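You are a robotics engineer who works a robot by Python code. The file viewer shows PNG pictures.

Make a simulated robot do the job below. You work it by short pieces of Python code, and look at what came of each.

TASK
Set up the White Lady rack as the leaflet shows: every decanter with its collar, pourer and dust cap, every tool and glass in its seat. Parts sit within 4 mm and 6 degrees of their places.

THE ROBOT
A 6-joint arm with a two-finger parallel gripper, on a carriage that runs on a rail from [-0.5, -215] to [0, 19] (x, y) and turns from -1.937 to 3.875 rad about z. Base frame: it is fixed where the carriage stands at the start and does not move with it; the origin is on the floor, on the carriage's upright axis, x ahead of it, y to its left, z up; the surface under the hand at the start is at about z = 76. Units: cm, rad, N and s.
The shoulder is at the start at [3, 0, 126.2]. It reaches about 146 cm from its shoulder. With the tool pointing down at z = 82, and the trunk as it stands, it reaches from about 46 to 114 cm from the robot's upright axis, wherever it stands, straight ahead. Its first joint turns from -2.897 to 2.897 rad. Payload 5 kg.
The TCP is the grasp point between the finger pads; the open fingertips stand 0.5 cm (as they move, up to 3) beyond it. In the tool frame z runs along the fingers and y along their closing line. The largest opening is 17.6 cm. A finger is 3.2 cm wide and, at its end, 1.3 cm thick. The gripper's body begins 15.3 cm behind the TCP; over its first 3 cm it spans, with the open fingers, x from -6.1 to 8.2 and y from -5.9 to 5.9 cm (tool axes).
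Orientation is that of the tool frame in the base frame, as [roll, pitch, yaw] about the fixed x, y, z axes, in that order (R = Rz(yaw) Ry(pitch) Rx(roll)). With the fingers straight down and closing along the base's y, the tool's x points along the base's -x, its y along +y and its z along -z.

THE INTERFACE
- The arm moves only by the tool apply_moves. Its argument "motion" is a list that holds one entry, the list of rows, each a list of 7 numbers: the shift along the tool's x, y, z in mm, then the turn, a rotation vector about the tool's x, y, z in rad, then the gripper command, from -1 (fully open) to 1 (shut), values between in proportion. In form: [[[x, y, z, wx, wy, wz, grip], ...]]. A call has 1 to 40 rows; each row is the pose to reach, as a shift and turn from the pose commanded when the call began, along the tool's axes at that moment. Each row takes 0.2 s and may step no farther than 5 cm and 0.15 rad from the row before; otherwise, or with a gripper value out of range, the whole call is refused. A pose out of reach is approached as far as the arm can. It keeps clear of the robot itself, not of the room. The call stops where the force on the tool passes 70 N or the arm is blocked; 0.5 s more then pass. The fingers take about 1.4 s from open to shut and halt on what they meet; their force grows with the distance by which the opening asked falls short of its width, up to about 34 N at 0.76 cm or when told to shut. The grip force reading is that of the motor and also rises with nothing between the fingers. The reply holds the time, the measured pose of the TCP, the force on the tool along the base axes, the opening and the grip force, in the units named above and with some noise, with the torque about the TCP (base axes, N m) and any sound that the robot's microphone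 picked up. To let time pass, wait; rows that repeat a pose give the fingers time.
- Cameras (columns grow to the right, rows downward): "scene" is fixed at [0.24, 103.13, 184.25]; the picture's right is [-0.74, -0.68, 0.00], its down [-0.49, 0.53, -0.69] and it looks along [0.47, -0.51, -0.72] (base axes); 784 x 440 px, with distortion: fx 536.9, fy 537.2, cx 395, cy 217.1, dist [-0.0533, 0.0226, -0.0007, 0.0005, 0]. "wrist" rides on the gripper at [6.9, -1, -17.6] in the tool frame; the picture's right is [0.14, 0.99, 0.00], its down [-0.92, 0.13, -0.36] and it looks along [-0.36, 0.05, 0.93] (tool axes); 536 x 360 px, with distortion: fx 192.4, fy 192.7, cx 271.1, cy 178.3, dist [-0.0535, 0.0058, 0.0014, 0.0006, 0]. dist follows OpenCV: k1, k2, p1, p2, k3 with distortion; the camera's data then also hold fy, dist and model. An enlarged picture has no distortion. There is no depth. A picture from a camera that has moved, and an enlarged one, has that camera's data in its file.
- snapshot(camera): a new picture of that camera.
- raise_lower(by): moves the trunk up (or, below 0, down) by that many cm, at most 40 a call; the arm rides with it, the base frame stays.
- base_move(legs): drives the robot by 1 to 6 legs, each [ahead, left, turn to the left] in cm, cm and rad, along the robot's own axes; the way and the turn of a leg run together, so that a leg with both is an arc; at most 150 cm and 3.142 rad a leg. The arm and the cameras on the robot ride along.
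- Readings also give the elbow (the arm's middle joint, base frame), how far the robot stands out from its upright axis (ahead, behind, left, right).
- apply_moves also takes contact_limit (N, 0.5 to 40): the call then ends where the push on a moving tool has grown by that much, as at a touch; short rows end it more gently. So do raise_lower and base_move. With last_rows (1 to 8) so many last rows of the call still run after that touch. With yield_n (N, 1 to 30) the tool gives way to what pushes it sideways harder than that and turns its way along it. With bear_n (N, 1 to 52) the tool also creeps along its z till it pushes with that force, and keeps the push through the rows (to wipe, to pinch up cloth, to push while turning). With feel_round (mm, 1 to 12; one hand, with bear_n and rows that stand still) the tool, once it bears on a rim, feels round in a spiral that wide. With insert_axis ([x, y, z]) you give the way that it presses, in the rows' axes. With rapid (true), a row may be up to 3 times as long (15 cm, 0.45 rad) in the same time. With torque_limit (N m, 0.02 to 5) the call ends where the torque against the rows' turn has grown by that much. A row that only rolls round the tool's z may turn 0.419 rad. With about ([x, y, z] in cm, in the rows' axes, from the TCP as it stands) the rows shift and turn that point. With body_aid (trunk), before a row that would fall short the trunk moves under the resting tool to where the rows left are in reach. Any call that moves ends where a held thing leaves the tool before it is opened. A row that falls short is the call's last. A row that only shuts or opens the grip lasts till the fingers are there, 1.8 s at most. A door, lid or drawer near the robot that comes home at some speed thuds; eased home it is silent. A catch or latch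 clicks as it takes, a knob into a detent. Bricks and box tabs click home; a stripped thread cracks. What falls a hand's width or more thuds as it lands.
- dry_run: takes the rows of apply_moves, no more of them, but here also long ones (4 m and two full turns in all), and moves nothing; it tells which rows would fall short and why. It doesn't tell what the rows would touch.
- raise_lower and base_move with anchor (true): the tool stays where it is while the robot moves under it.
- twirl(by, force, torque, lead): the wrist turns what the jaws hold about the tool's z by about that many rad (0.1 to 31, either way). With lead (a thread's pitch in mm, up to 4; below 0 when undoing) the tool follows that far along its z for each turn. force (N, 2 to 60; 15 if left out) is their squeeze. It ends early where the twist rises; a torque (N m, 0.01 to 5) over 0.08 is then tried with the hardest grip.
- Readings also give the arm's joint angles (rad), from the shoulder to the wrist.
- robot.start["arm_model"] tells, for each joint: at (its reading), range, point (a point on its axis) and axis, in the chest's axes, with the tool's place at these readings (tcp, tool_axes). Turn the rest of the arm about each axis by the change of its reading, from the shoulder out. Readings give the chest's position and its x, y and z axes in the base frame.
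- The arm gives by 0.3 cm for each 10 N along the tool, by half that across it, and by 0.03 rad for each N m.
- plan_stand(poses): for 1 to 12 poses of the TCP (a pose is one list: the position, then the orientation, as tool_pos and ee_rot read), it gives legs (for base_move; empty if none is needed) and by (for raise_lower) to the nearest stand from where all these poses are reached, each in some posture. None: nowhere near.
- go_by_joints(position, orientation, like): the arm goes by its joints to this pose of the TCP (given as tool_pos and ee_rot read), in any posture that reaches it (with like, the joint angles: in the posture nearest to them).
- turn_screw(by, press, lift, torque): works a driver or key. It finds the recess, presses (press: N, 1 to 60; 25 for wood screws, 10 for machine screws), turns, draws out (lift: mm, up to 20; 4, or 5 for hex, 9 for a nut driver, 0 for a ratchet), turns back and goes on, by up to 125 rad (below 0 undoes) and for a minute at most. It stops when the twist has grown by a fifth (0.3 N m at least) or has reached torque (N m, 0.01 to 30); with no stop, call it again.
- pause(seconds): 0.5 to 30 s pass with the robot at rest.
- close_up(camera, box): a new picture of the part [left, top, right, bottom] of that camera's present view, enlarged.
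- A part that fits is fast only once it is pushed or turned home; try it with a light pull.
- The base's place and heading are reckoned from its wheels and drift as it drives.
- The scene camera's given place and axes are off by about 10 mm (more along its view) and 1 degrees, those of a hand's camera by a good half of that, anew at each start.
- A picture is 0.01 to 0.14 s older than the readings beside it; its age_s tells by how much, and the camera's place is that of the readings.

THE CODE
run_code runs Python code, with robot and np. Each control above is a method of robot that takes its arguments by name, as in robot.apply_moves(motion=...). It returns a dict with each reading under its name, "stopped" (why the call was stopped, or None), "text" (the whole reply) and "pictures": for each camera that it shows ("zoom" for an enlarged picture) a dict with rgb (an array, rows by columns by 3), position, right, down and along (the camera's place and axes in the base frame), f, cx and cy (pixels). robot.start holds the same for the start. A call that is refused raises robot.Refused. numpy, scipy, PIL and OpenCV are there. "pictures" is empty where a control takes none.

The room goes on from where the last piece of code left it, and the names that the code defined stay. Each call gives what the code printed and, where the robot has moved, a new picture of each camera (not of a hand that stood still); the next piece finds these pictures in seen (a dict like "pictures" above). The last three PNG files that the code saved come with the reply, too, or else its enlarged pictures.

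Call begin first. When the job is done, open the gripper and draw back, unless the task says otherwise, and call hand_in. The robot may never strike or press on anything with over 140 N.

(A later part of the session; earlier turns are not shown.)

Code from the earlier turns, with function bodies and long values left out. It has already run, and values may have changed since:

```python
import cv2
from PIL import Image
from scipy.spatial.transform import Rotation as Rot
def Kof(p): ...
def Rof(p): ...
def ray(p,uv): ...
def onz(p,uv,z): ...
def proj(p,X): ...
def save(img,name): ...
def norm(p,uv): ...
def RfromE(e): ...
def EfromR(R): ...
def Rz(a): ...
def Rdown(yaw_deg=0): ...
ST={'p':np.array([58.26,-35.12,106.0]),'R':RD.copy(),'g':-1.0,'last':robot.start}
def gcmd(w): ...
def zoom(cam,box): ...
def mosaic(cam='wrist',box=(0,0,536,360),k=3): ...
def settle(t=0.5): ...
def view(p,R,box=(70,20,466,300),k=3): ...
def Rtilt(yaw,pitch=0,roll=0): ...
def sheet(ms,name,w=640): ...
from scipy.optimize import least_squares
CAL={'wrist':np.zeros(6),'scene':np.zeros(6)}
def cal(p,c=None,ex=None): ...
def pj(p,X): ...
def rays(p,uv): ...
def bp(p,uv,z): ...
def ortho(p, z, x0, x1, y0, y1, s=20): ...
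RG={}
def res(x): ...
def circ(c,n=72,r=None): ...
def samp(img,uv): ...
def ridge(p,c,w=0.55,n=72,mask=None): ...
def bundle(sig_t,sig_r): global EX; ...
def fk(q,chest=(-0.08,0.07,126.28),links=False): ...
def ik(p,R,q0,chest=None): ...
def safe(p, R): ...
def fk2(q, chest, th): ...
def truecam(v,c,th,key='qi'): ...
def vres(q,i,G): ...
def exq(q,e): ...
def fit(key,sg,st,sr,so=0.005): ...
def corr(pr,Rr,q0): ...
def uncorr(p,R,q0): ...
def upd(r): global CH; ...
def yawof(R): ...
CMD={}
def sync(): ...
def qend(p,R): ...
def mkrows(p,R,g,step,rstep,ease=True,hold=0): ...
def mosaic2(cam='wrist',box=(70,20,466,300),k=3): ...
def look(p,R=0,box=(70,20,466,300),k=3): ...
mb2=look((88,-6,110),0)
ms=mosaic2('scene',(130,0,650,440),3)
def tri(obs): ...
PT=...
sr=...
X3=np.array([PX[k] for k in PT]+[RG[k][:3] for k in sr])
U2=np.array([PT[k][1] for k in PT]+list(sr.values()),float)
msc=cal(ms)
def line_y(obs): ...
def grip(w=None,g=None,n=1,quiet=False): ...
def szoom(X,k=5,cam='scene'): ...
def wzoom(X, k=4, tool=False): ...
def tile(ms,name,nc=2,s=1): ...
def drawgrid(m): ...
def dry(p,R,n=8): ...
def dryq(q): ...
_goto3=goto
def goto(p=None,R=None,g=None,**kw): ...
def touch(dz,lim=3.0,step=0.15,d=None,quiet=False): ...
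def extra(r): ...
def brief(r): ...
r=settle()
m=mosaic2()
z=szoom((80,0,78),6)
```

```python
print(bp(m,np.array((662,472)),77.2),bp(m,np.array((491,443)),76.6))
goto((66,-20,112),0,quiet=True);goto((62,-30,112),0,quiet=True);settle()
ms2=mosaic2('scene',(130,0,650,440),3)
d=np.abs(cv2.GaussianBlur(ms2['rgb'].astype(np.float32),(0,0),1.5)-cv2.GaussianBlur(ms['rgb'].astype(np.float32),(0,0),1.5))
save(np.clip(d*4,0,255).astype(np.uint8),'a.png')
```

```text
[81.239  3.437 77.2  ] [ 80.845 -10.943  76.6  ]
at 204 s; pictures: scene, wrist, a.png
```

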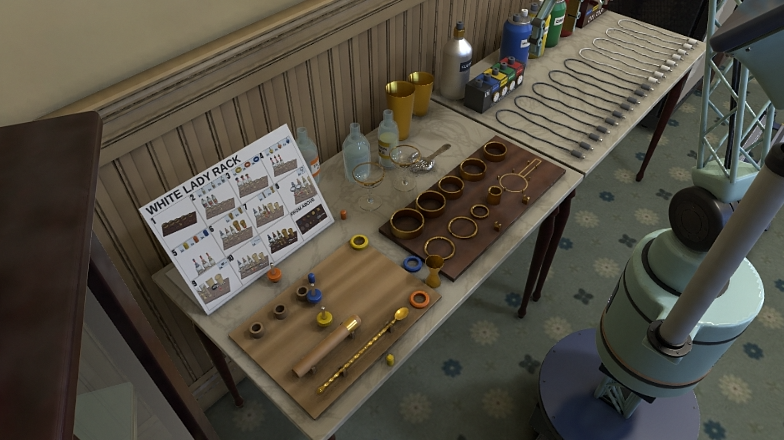

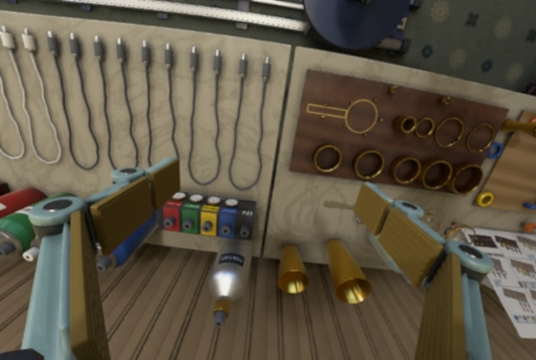

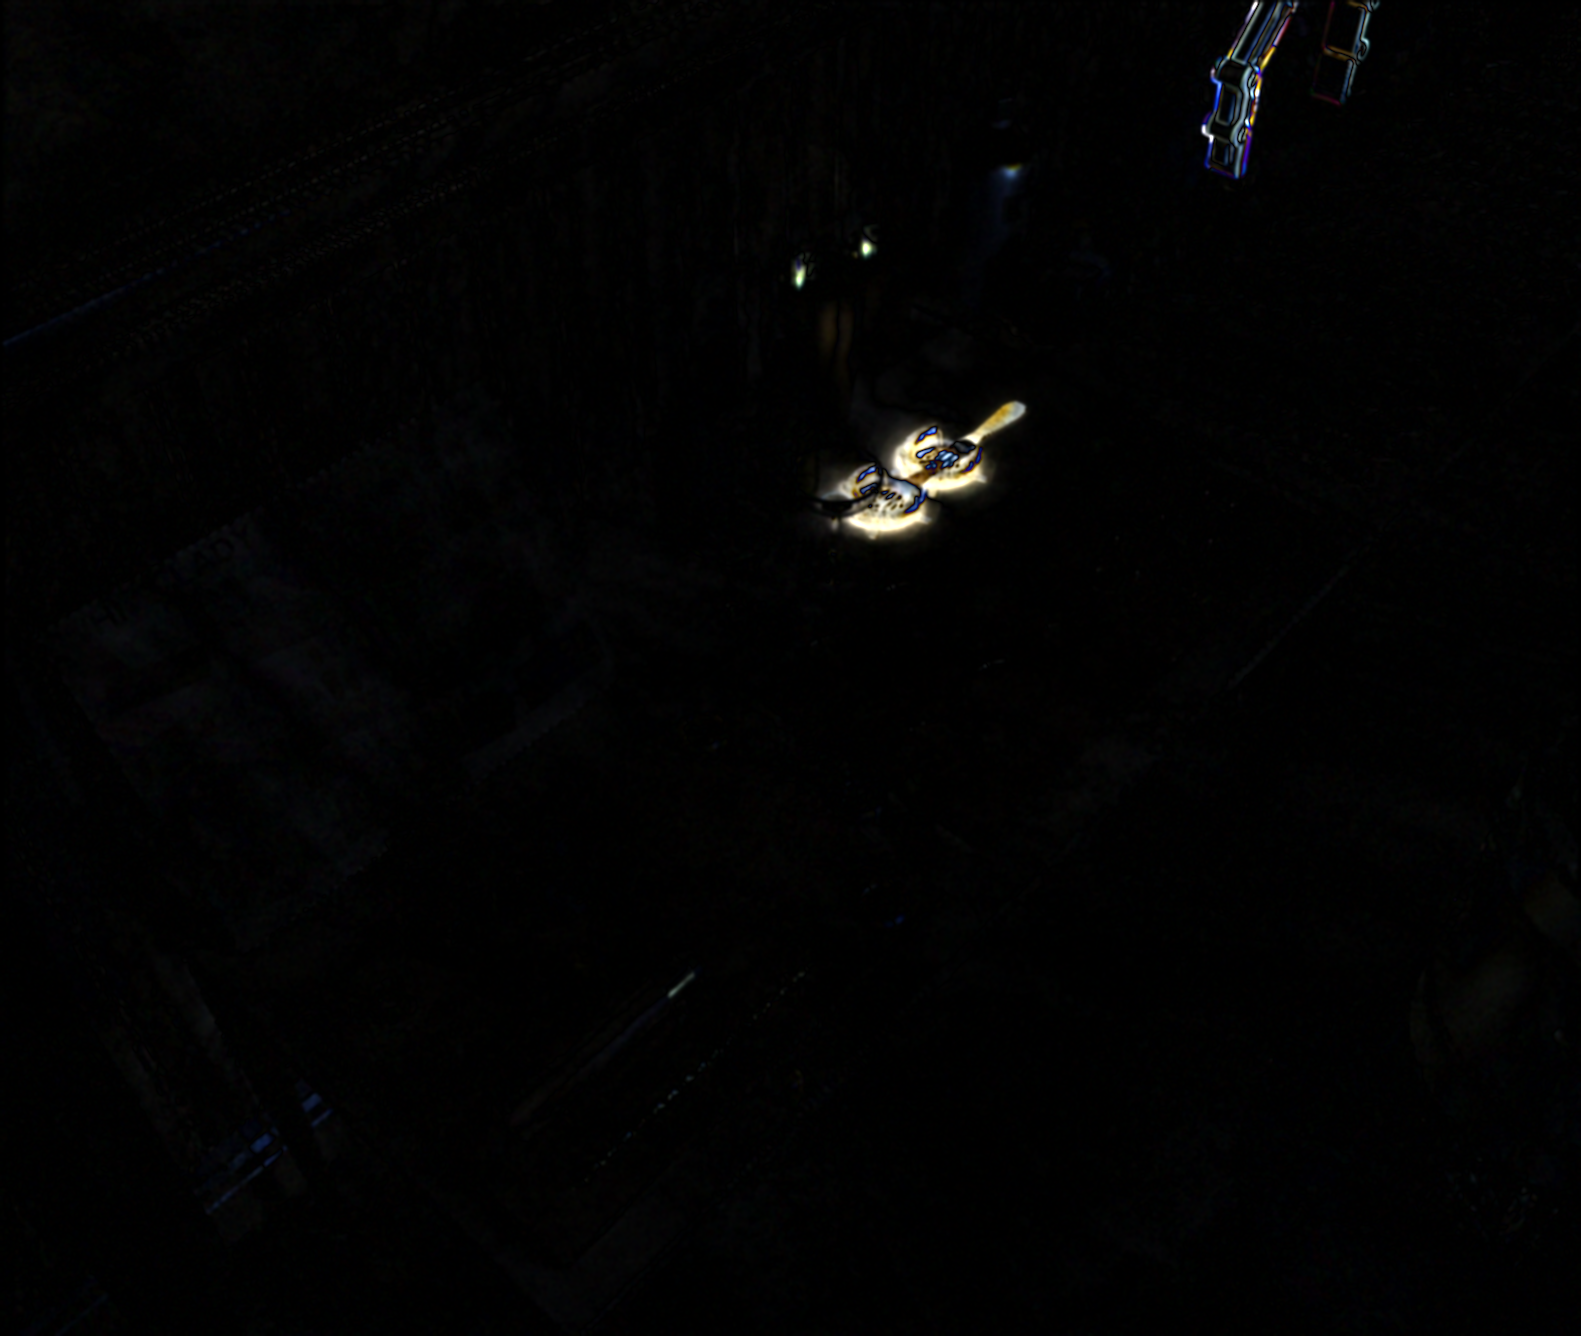

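```python
def overlay(m,items,s=2,crop=None):
    im=cv2.resize(m['rgb'],None,fx=s,fy=s,interpolation=cv2.INTER_CUBIC)
    for it in items:
        col=(255,0,0)
        if isinstance(it,tuple): it,col=it
        it=np.array(it,float)
        X=circ(it,48) if it.shape==(4,) else it.reshape(-1,3)
        for u in (pj(m,X)+0.5)*s-0.5:
            if np.all(np.abs(u)<5000): cv2.circle(im,(int(round(u[0]*16)),int(round(u[1]*16))),16,col,-1,cv2.LINE_AA,4)
    return im
B={'lemon':np.array([89.05,8.83]),'gin':np.array([91.65,19.75]),'triple':np.array([101.45,31.07])}
z=szoom((90,14,86),6)
its=[]
for k,r in (('lemon',3.0),('gin',3.9)):
    its+=[[*B[k],95.55,1.35],[*B[k],91.3,1.35],([*B[k],87.5,r],(0,255,0)),([*B[k],76.5,r],(0,255,0))]
save(overlay(z,its),'a.png')
goto((68,0,112),0,quiet=True)
mc1=look((80,14,103),Rtilt(0,-12,0),(137,120,405,330),4);save(mc1['rgb'],'b.png')
```

```text
t=209.2 p=[ 79.75  13.79 103.17] yaw=-0.2 zax=[ 0.208 -0.    -0.978] F=[ 0.09  0.11 -0.18] T=[0.03 0.   0.01] w=17.58 gf=0.0
at 209 s; pictures: scene, wrist, a.png, b.png
```

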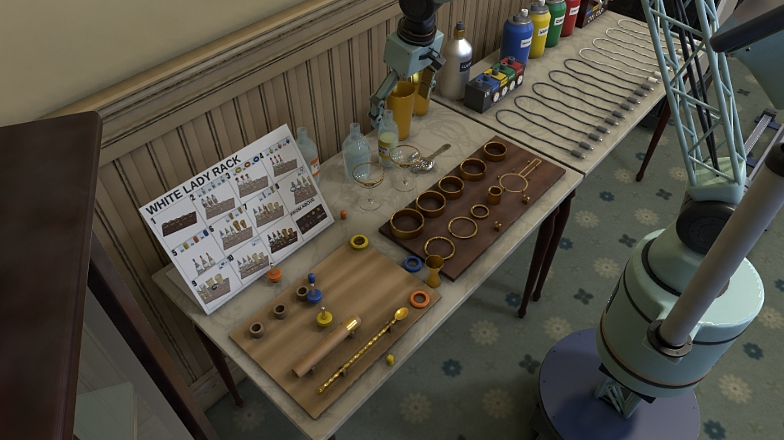

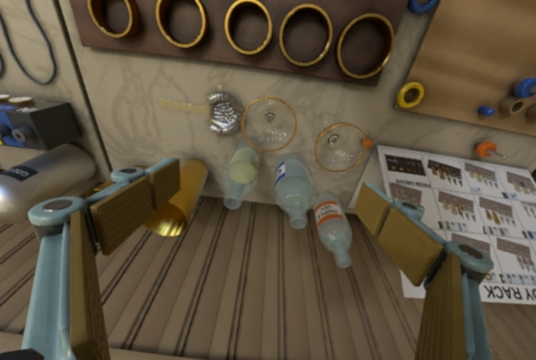

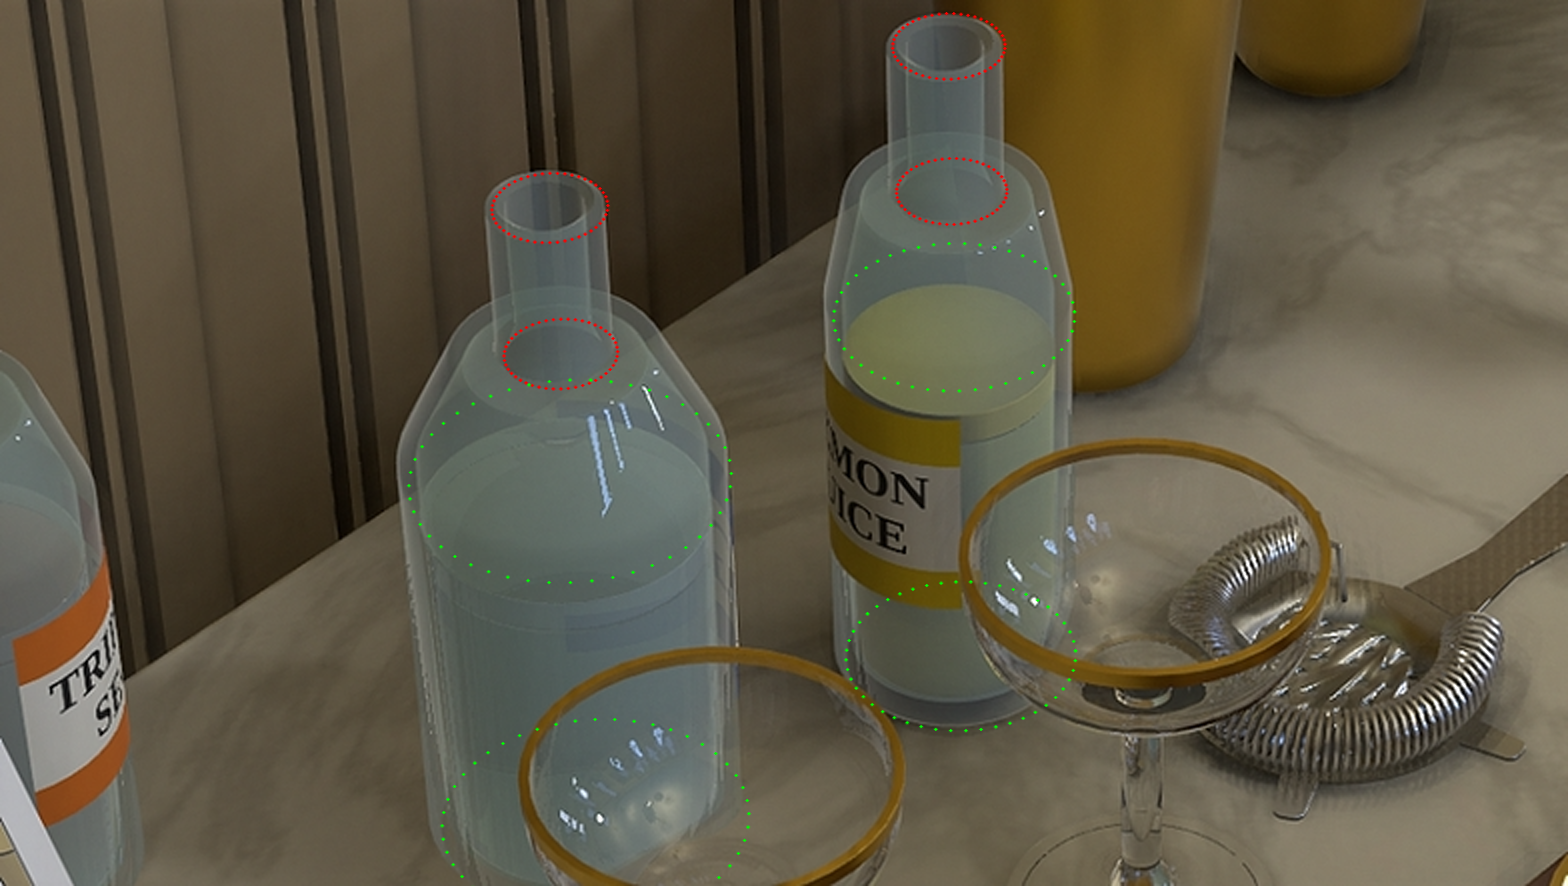

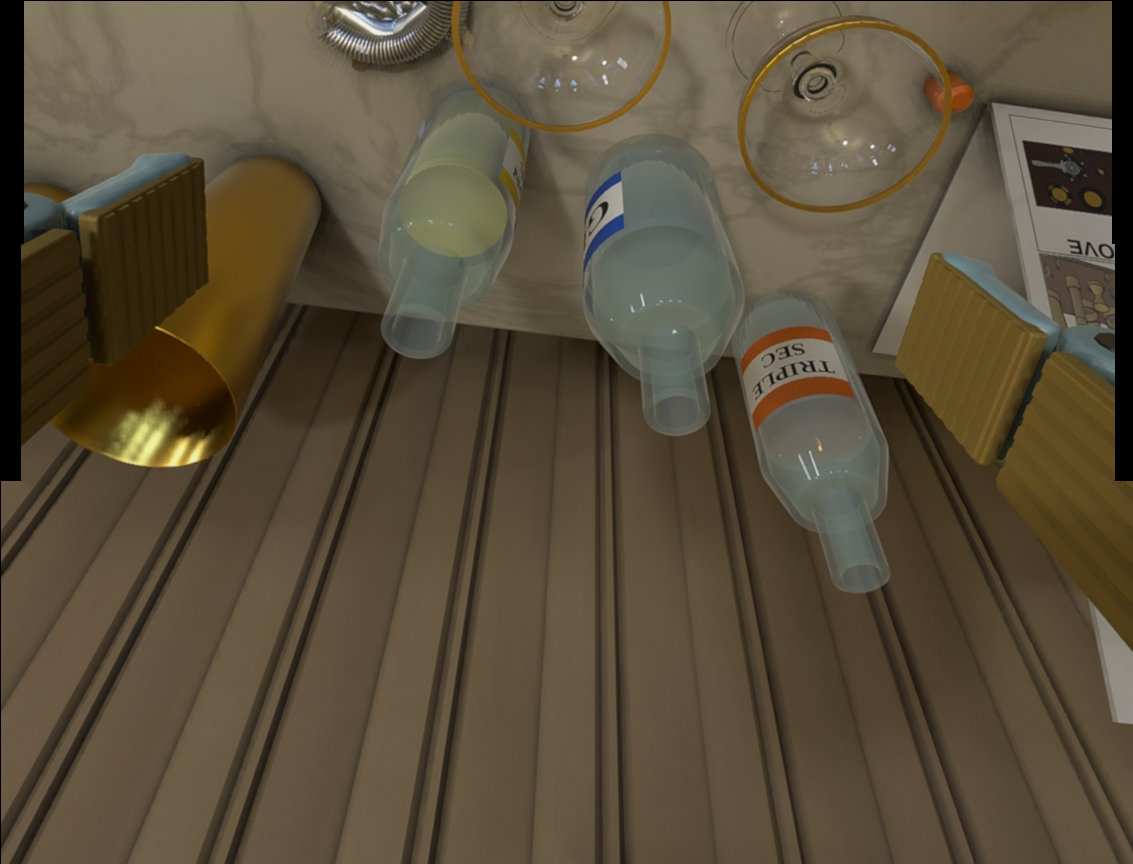

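```python
g=cv2.cvtColor(ms['rgb'],cv2.COLOR_RGB2GRAY)
L=cv2.createLineSegmentDetector().detect(g)[0].reshape(-1,4)
L=L[np.linalg.norm(L[:,:2]-L[:,2:],axis=1)>70]
def nrm(p,L):
    n=np.cross(rays(p,L[:,:2]),rays(p,L[:,2:]));return n/np.linalg.norm(n,axis=1)[:,None]
n=nrm(msc,L);ln=np.linalg.norm(L[:,:2]-L[:,2:],axis=1)
iv=(np.abs(n[:,2])<0.025)&(L[:,1]<600)&(L[:,0]<1150);iy=(np.abs(n[:,1])<0.02)&(ln>150)
print(iv.sum(),iy.sum(),np.median(n[iv,2]*np.sign(n[iv,0])))
keep=[i for i,k in enumerate(list(PT)+list(sr)) if k not in('board fl',)]
def f(x):
    q=cal(ms,x[:6]);n=nrm(q,L)
    return np.r_[(pj(q,X3[keep])-U2[keep]).ravel()/2,n[iv,2]*ln[iv]/0.3*0.5,(n[iy]@[np.sin(x[6]),np.cos(x[6]),0])*ln[iy]/0.5*0.5,x[:3]/1.5,x[3:6]/0.02]
s=least_squares(f,np.r_[CAL['scene'],0],loss='soft_l1');print(s.x[:3],s.x[3:]*100,CAL['scene'][3:]*100)
q=cal(ms,s.x[:6]);print(dict(zip(list(PT)+list(sr),(pj(q,X3)-U2).round(1).tolist())))
n=nrm(q,L);print(np.median(np.abs(n[iv,2])),np.median(np.abs(n[iy]@[np.sin(s.x[6]),np.cos(s.x[6]),0])))
SC2=s.x[:6].copy()
def cyl(p,uv,c,r):
    d=rays(p,uv);o=p['position'];a=d[0]**2+d[1]**2;b=2*((o[:2]-c)@d[:2]);cc=(o[:2]-c)@(o[:2]-c)-r*r
    t=(-b-np.sqrt(max(b*b-4*a*cc,0)))/(2*a);X=o+t*d
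    return np.degrees(np.arctan2(X[1]-c[1],X[0]-c[0]))%360,X[2]
print('triple edge',cyl(mc1,(821,329),B['triple'],3.55),cyl(mc1,(853,397),B['triple'],3.55),'E of SEC',cyl(mc1,(783,356),B['triple'],3.55))
print('gin edge',cyl(mc1,(621,172),B['gin'],3.95),cyl(mc1,(624,228),B['gin'],3.95))
print('lemon edge',cyl(mc1,(511,129),B['lemon'],3.05),cyl(mc1,(499,175),B['lemon'],3.05))
print('lemon edge scene',cyl(z,(480,212),B['lemon']+[0.05,0.05],3.05),'I of JUICE',cyl(z,(423,257),B['lemon']+[0.05,0.05],3.05))
```

```text
93 37 0.005063799735490596
[-0.828 -1.03  -0.022] [0.429 0.455 0.845 0.189] [ 0.223 -0.035  1.041]
{'lemon top': [2.2, -0.4], 'gin top': [2.5, 1.6], 'triple top': [0.9, -0.8], 'tinL top': [0.8, 0.9], 'tinS top': [-0.9, 2.3], 'leaf TR': [-0.7, -2.8], 'leaf BR': [-0.5, 0.3], 'board fl': [-0.3, 13.4], 'board fr': [0.6, -1.0], 'pourY tip': [-0.3, -0.3], 'pourB tip': [1.8, -1.3], 'pourO tip': [0.0, -3.3], 'capY top': [2.6, 4.5], 'capB top': [-0.8, -0.1], 'capO top': [-1.2, 0.8], 'colY': [0.4, 2.1], 'colB': [-0.0, 2.0], 'colO': [0.1, 2.6], 'jigger': [0.6, 0.5], 'sock1': [0.0, -0.3], 'sock2': [-2.4, -1.5], 'tinS': [-0.3, -1.0], 'tinL': [-1.2, -1.4], 'lemon': [-0.5, -1.3], 'triple': [-0.2, -1.0], 'gin': [0.1, 0.4], 'str': [-1.5, 0.4], 'mud': [0.0, 0.4], 'jig': [-0.3, 0.8], 'cA': [-1.0, -0.4], 'cB': [-0.1, -0.5]}
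0.00037481066772106805 0.00024691077842607553
triple edge (np.float64(171.94812577855748), np.float64(81.08233248236687)) (np.float64(165.647163446888), np.float64(86.84185516301693)) E of SEC (np.float64(218.39063710714964), np.float64(83.23956010407576))
gin edge (np.float64(219.87190197263365), np.float64(81.29554551963446)) (np.float64(220.55479635095688), np.float64(86.96449754431536))
lemon edge (np.float64(134.90837183192482), np.float64(81.32252528507522)) (np.float64(137.67389178555868), np.float64(86.63232889578856))
lemon edge scene (np.float64(136.715388512162), np.float64(86.48278370604535)) I of JUICE (np.float64(69.14277072542988), np.float64(82.33119388734734))
at 209 s; pictures: none, as the robot has not moved
```

```python
CAL['scene']=SC2.copy();msc=cal(ms)
def rel(d,w=(0,0,0),n=1,g=None,hold=1,**kw):
    # shift d (world, cm) and turn w (world rotvec) from the commanded pose
    if g is not None: ST['g']=g
    R0=CMD['R'];dt=R0.T@np.array(d,float);wt=R0.T@np.array(w,float)
    rows=[[float(x) for x in list(dt*10*a)+list(wt*a)+[ST['g']]] for a in list(np.arange(1,n+1)/n)+[1]*hold]
    r=upd(robot.apply_moves(motion=[rows],**kw))
    if r['stopped'] or any('reach' in e for e in extra(r)) or 'bear_n' in kw or 'yield_n' in kw: sync();ST['tp']=ST['p'].copy()
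    else: CMD['p']=CMD['p']+np.array(d,float);CMD['R']=Rot.from_rotvec(w).as_matrix()@R0
    if extra(r): print('   >>',extra(r))
    return r
def err(p=None,R=None):
    p=ST['tp'] if p is None else p;R=ST['tR'] if R is None else R
    return p-ST['p'],Rot.from_matrix(R@ST['R'].T).as_rotvec()
def fine(tol=0.04,rtol=0.0025,it=6,gain=0.7,verbose=False):
    for i in range(it):
        e,w=err()
        if verbose: print('  e',e,'w',w)
        if np.abs(e).max()<tol and np.abs(w).max()<rtol: break
        rel(e*gain,w*gain,hold=2)
    e,w=err();print('fine',i,'e',e,'w',w)
goto((84,10,108),-45,g=gcmd(7),quiet=True)
goto((*B['lemon'],106),-94,quiet=True)
goto((*B['lemon'],100),-94,step=2);settle()
fine(verbose=True,it=8)
def oview(m,c,half=3,s=100,items=(),grid=1.0):
    # ortho picture at height c[2]; x down, y right
    im=ortho(m,c[2],c[0]-half,c[0]+half,c[1]-half,c[1]+half,s).astype(np.float32)
    lo,hi=np.percentile(im[im.sum(-1)>0],[0.5,99.7]);im=np.clip((im-lo)/(hi-lo)*255,0,255).astype(np.uint8).copy()
    n=int(half*s)
    for a in np.arange(-np.floor(half),half,grid):
        for b in np.arange(-np.floor(half),half,grid):
            cv2.drawMarker(im,(int(round(n+b*s)),int(round(n+a*s))),(0,255,255) if (a or b) else (255,0,255),cv2.MARKER_CROSS,5 if (a or b) else 15,1)
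    for it in items:
        it=np.array(it,float);X=circ(it,48) if it.shape==(4,) else it.reshape(-1,3)
        Y=bp(m,pj(m,X),c[2])
        for y in Y: cv2.circle(im,(int(round((y[1]-c[1]+half)*s*16)),int(round((y[0]-c[0]+half)*s*16))),20,(255,0,0),-1,cv2.LINE_AA,4)
    return im
m=wzoom((*B['lemon'],95.55),4)
tile([m,oview(m,(*B['lemon'],95.55),2.5,100,[[*B['lemon'],95.55,1.38]])],'a.png')
```

```text
t=215.1 p=[ 88.8    8.73 100.03] yaw=-94.1 zax=[-0.001 -0.    -1.   ] F=[-0.7  0.4  0. ] T=[ 0.08 -0.01  0.02] w=7.06 gf=0.2
  e [ 0.262  0.096 -0.015] w [ 0.    -0.001  0.001]
  e [-0.067  0.107 -0.188] w [ 0.    -0.     0.001]
  e [ 0.022 -0.134  0.053] w [0.    0.001 0.001]
  e [-0.047  0.067 -0.127] w [ 0.    -0.001  0.001]
  e [ 0.102  0.046 -0.006] w [0.    0.001 0.001]
  e [-0.018 -0.014  0.013] w [ 0.    -0.001  0.001]
fine 5 e [-0.018 -0.014  0.013] w [ 0.    -0.001  0.001]
at 219 s; pictures: scene, wrist, a.png
```

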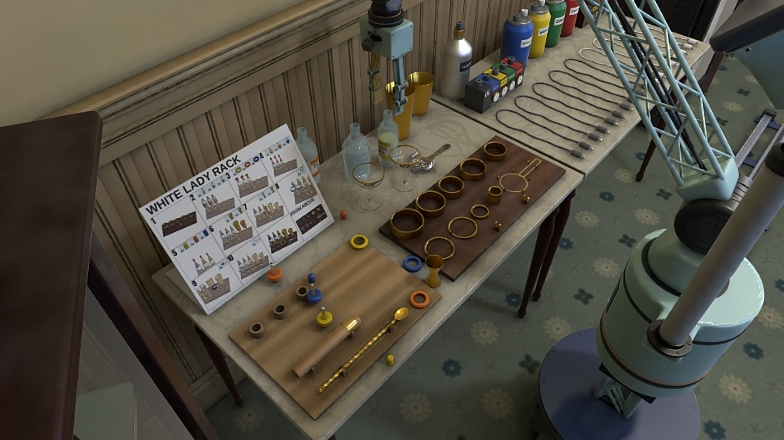

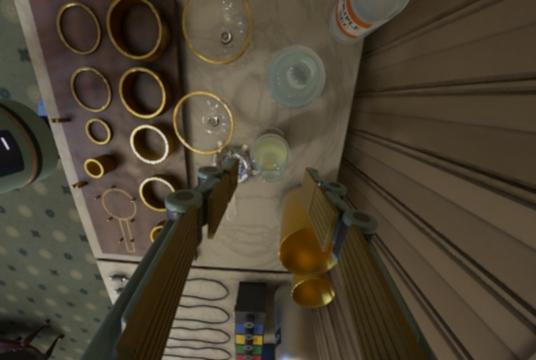

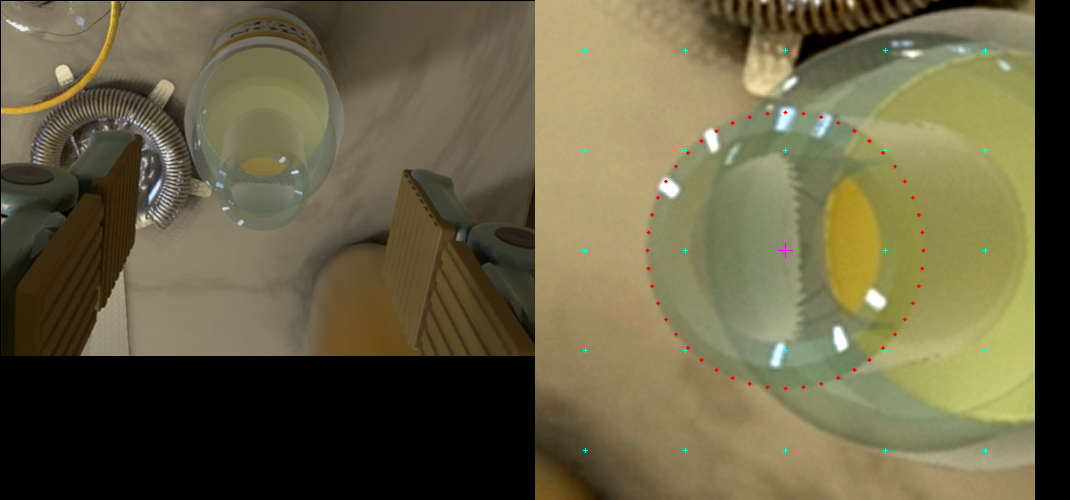

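```python
goto((*B['lemon'],94.75),step=1.2,contact_limit=6);settle();fine(0.06)
print(brief(settle()))
grip(3.3);grip(g=1);r=settle();print(brief(r))
s1=szoom((*B['lemon'],90),5)
goto((*B['lemon'],97),step=0.6);r=settle(1.0);print(brief(r))
s2=szoom((*B['lemon'],90),5)
tile([s1,s2],'a.png')
```

```text
t=221.7 p=[88.94  8.8  94.83] yaw=-94.1 zax=[-0.001 -0.    -1.   ] F=[ 0.3  0.1 -0.8] T=[-0.01  0.03  0.02] w=7.06 gf=0.0
fine 5 e [-0.12   0.033 -0.027] w [ 0.    -0.     0.001]
t=227.0 p=[89.17  8.8  94.78] yaw=-94.1 zax=[-0. -0. -1.] F=[ 0.18 -0.1  -0.23] T=[ 0.04  0.02 -0.02] w=7.06 gf=0.1
t=227.8 p=[89.17  8.81 94.78] yaw=-93.5 zax=[ 0.001  0.003 -1.   ] F=[ 0.02 -0.05  0.2 ] T=[ 0.    0.   -0.03] w=3.36 gf=0.0
t=228.6 p=[89.16  8.81 94.78] yaw=-93.5 zax=[ 0.003  0.002 -1.   ] F=[-0.14  0.06  0.05] T=[-0.03 -0.06 -0.01] w=2.71 gf=33.9
t=229.1 p=[89.16  8.81 94.78] yaw=-93.5 zax=[ 0.003  0.002 -1.   ] F=[-0.41 -0.09 -0.32] T=[-0.01  0.    0.  ] w=2.71 gf=33.7
t=230.9 p=[88.99  8.86 97.22] yaw=-94.0 zax=[ 0. -0. -1.] F=[ 0.4  0.  -3.9] T=[-0.03  0.02  0.03] w=2.71 gf=33.7
t=231.9 p=[89.02  8.84 97.23] yaw=-94.0 zax=[ 0. -0. -1.] F=[ 0.35 -0.39 -3.99] T=[-0.02 -0.02  0.01] w=2.71 gf=33.7
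at 232 s; pictures: scene, wrist, a.png
```

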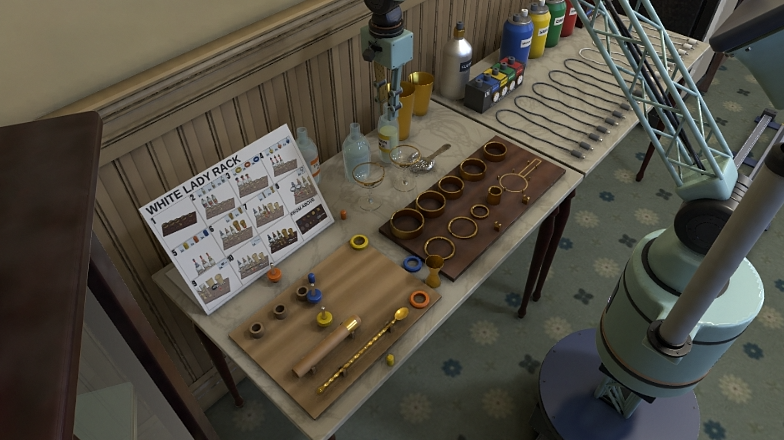

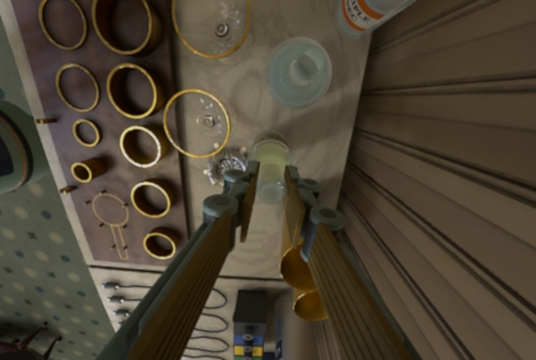

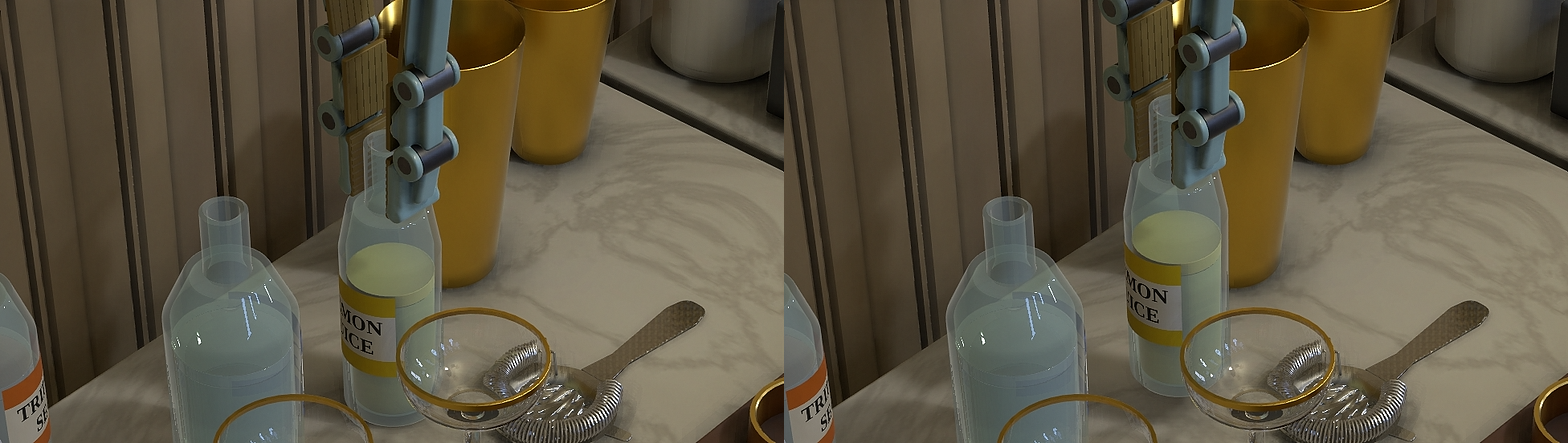

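```python
goto((*B['lemon'],111),step=2.5,quiet=True)
T=RG['lemon'][:2]
goto((*T,111),0,step=2.5,rstep=0.12,quiet=True)
goto((*T,99.9),0,step=2);settle();fine(0.06);print(brief(settle()))
zb=ST['p'][2]-18.38
m=wzoom((*T,82),4);s=szoom((*T,84),6)
its=[[*ST['p'][:2],zb+0.2,3.05],([*T,RG['lemon'][2],3.26],(0,255,0)),([*T,RG['lemon'][2],3.65],(0,255,0))]
tile([overlay(m,its),overlay(m,[])],'a.png');save(overlay(s,its),'b.png')
```

```text
t=240.7 p=[65.8   7.67 99.87] yaw=0.0 zax=[-0.001  0.001 -1.   ] F=[ 1.1  1.2 -4.3] T=[ 0.    0.03 -0.02] w=2.71 gf=33.5
fine 2 e [-0.021  0.038 -0.057] w [-0.001 -0.001 -0.   ]
t=243.1 p=[65.95  7.67 99.97] yaw=0.0 zax=[-0.001  0.001 -1.   ] F=[-0.1   0.08 -3.78] T=[0.01 0.01 0.  ] w=2.71 gf=33.3
at 243 s; pictures: scene, wrist, b.png
```

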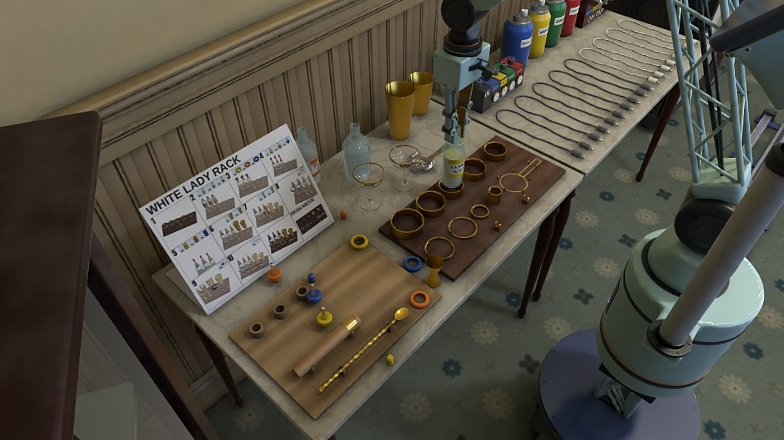

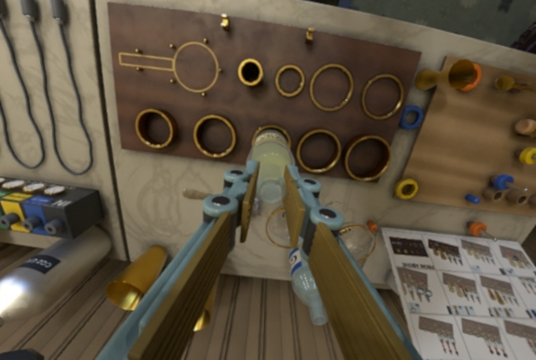

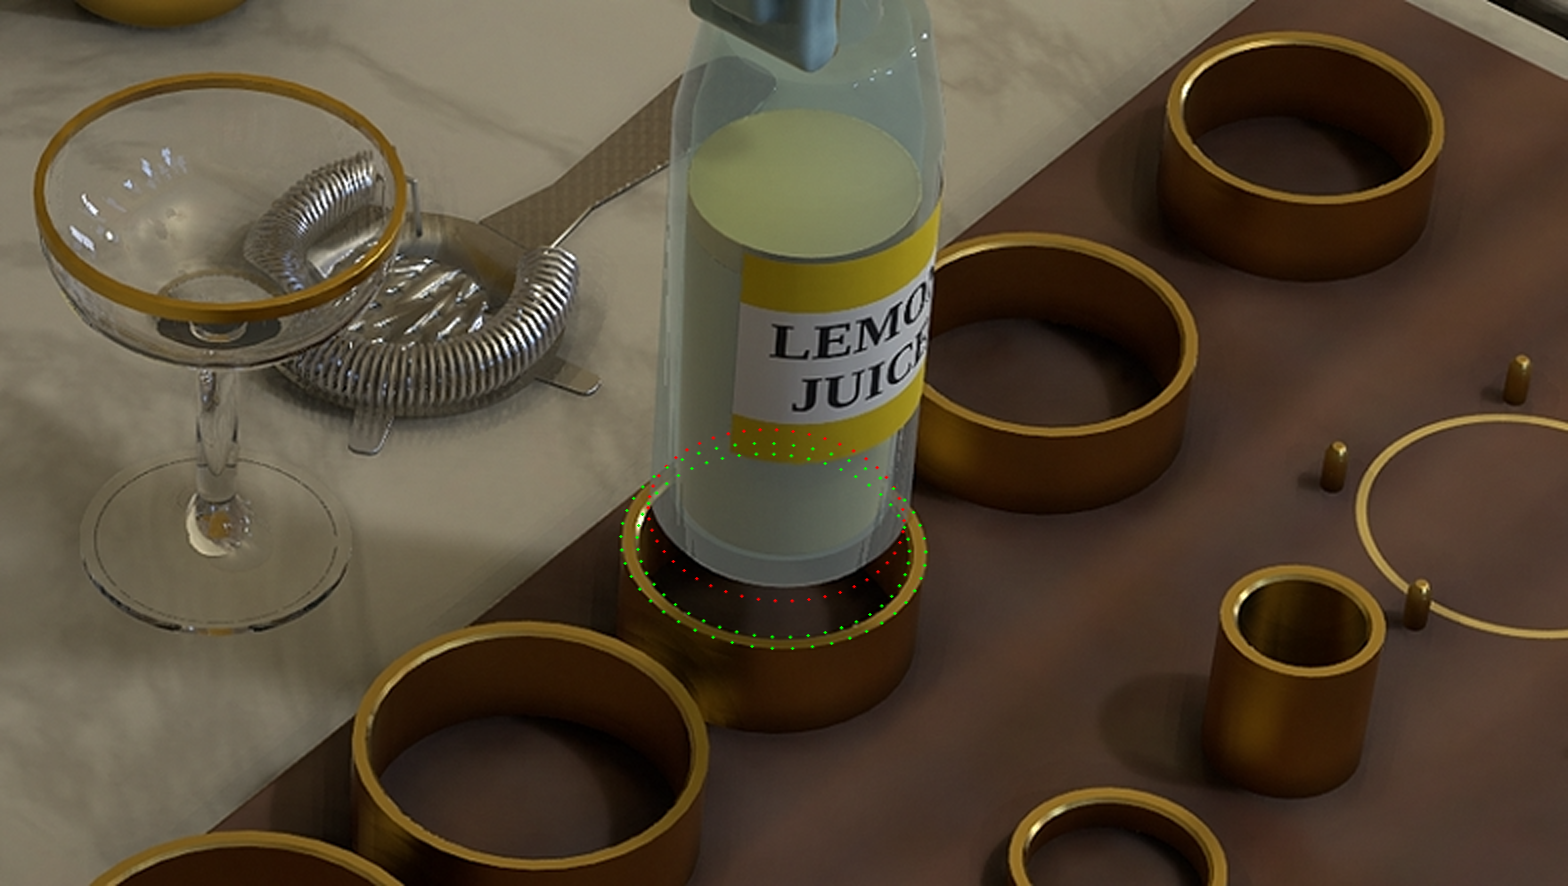

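View /workdir/runs/start0/a.png

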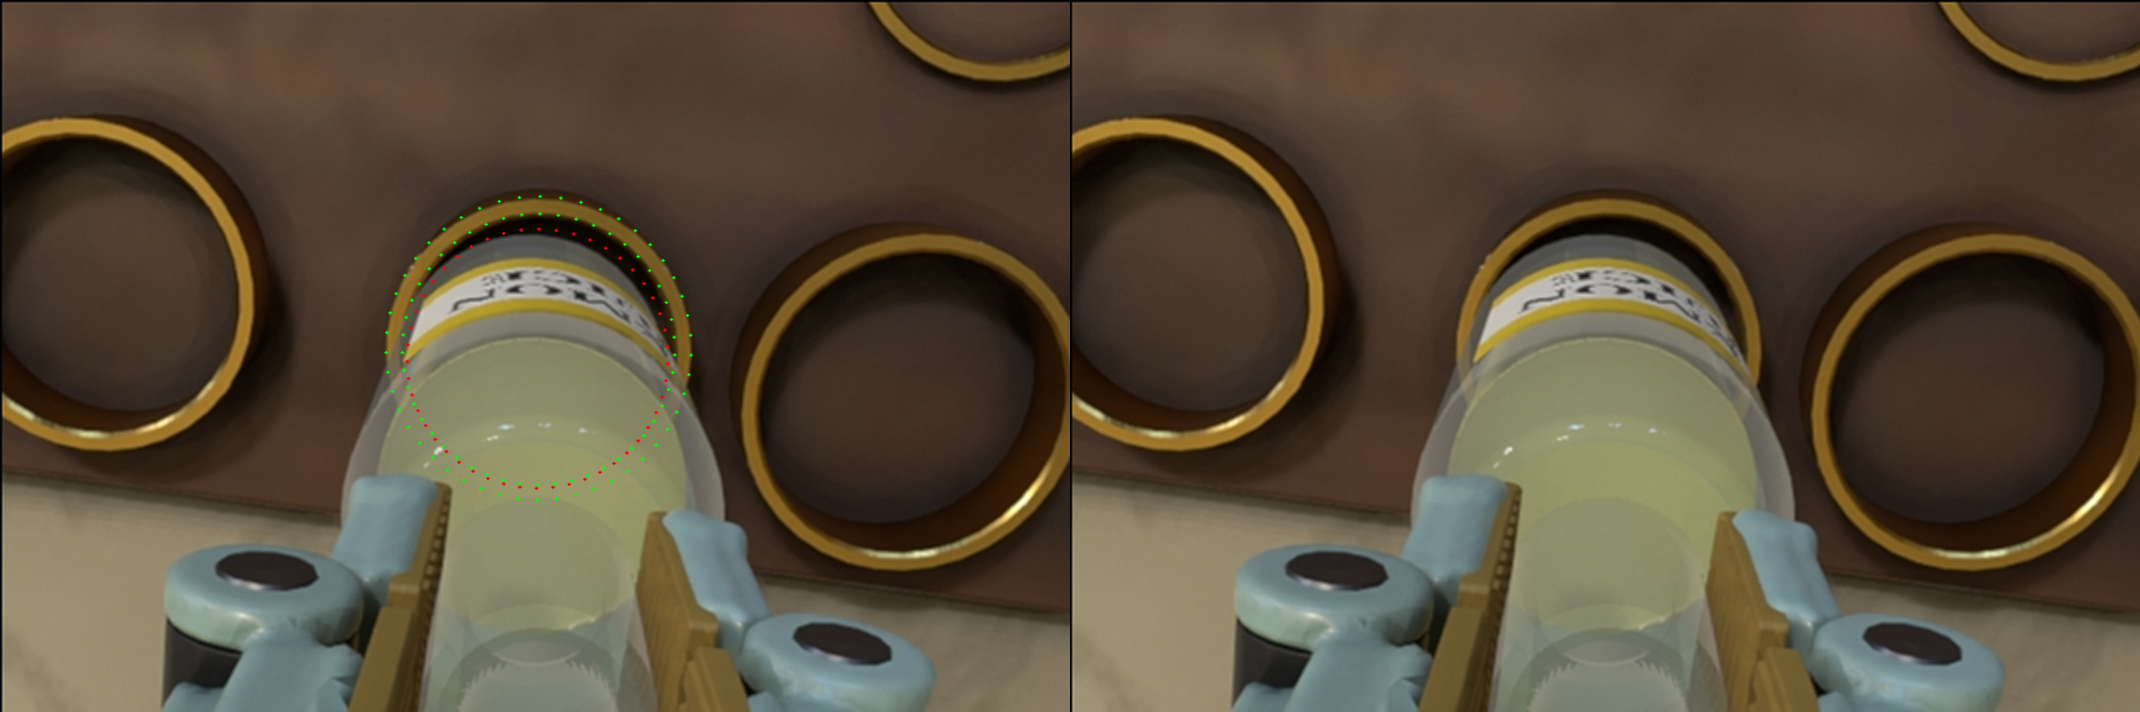

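```python
T2=T+[-0.08,0.1]
goto((*T2,99.5),0,quiet=True);fine(0.05)
r=goto((*T2,96.9),step=0.2,ease=False,contact_limit=2.5)
if not r['stopped']:
    fine(0.06)
    r=goto((*T2,95.6),step=0.1,ease=False,contact_limit=3.0)
print(brief(settle(1)))
m=wzoom((*T,82),4);s=szoom((*T,84),6)
tile([m,s],'a.png',s=1.4)
```

```text
fine 5 e [-0.133 -0.144  0.053] w [0.007 0.008 0.007]
t=250.9 p=[65.73  7.76 96.95] yaw=0.2 zax=[ 0.007 -0.005 -1.   ] F=[ 0.9  0.6 -4.5] T=[-0.04  0.    0.01] w=2.71 gf=33.5
fine 5 e [ 0.022 -0.08  -0.106] w [ 0.001 -0.003 -0.001]
t=257.9 p=[65.8   7.67 96.33] yaw=0.1 zax=[-0.003 -0.001 -1.   ] F=[ 0.1  0.1 -3.3] T=[0.03 0.01 0.01] w=2.71 gf=33.3 STOP:stopped in row 10: the force on the tool changed by as much as was asked; t
t=258.9 p=[65.8   7.67 96.33] yaw=0.1 zax=[-0.003 -0.001 -1.   ] F=[ 0.23 -0.03 -3.2 ] T=[-0.01  0.03 -0.01] w=2.71 gf=33.5
at 259 s; pictures: scene, wrist
```

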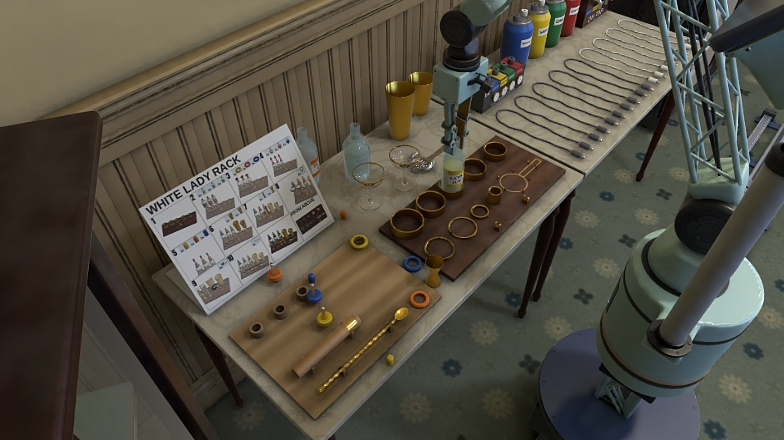

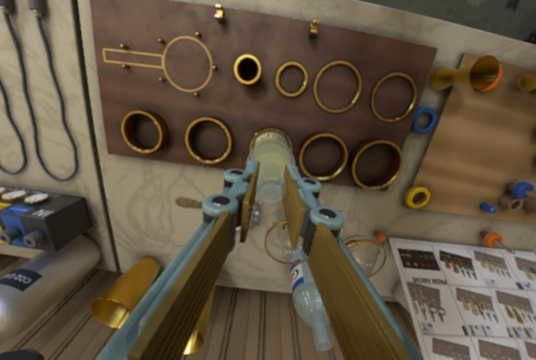

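```python
def save(img,name):
    img=np.ascontiguousarray(img)
    if max(img.shape[:2])>1990:
        f=1990/max(img.shape[:2]);img=cv2.resize(img,None,fx=f,fy=f,interpolation=cv2.INTER_AREA)
    Image.fromarray(img).save(name)
rel([0,0,-0.1]);print(brief(settle()))
grip(3.2);grip(6)
goto((*T,104),0,step=1.5);settle()
m=wzoom((*T,88),3);s=szoom((*T,87),4)
tile([overlay(m,[[*T,97.05,1.38],[*T,92.8,1.38]],1.5),overlay(s,[[*T,97.05,1.38],[*T,92.8,1.38]],1.5)],'a.png')
save(oview(m,(*T,97.05),2.5,100,[[*T,97.05,1.38]]),'b.png')
```

```text
t=260.0 p=[65.68  7.8  96.17] yaw=0.2 zax=[ 0. -0. -1.] F=[ 0.46  0.16 -3.41] T=[ 0.01 -0.06  0.  ] w=2.71 gf=33.9
t=260.5 p=[65.71  7.8  96.07] yaw=0.2 zax=[ 0. -0. -1.] F=[ 0.15 -0.12 -0.87] T=[-0.01 -0.02 -0.03] w=3.15 gf=0.3
t=261.3 p=[65.72  7.8  96.07] yaw=0.2 zax=[ 0. -0. -1.] F=[-0.1   0.31  0.22] T=[ 0.    0.02 -0.03] w=5.96 gf=0.1
t=263.4 p=[ 65.81   7.83 103.9 ] yaw=-0.0 zax=[ 0.004 -0.    -1.   ] F=[ 0.  -0.3  0.3] T=[-0.02  0.02  0.02] w=5.96 gf=0.1
at 264 s; pictures: scene, wrist, a.png, b.png
```

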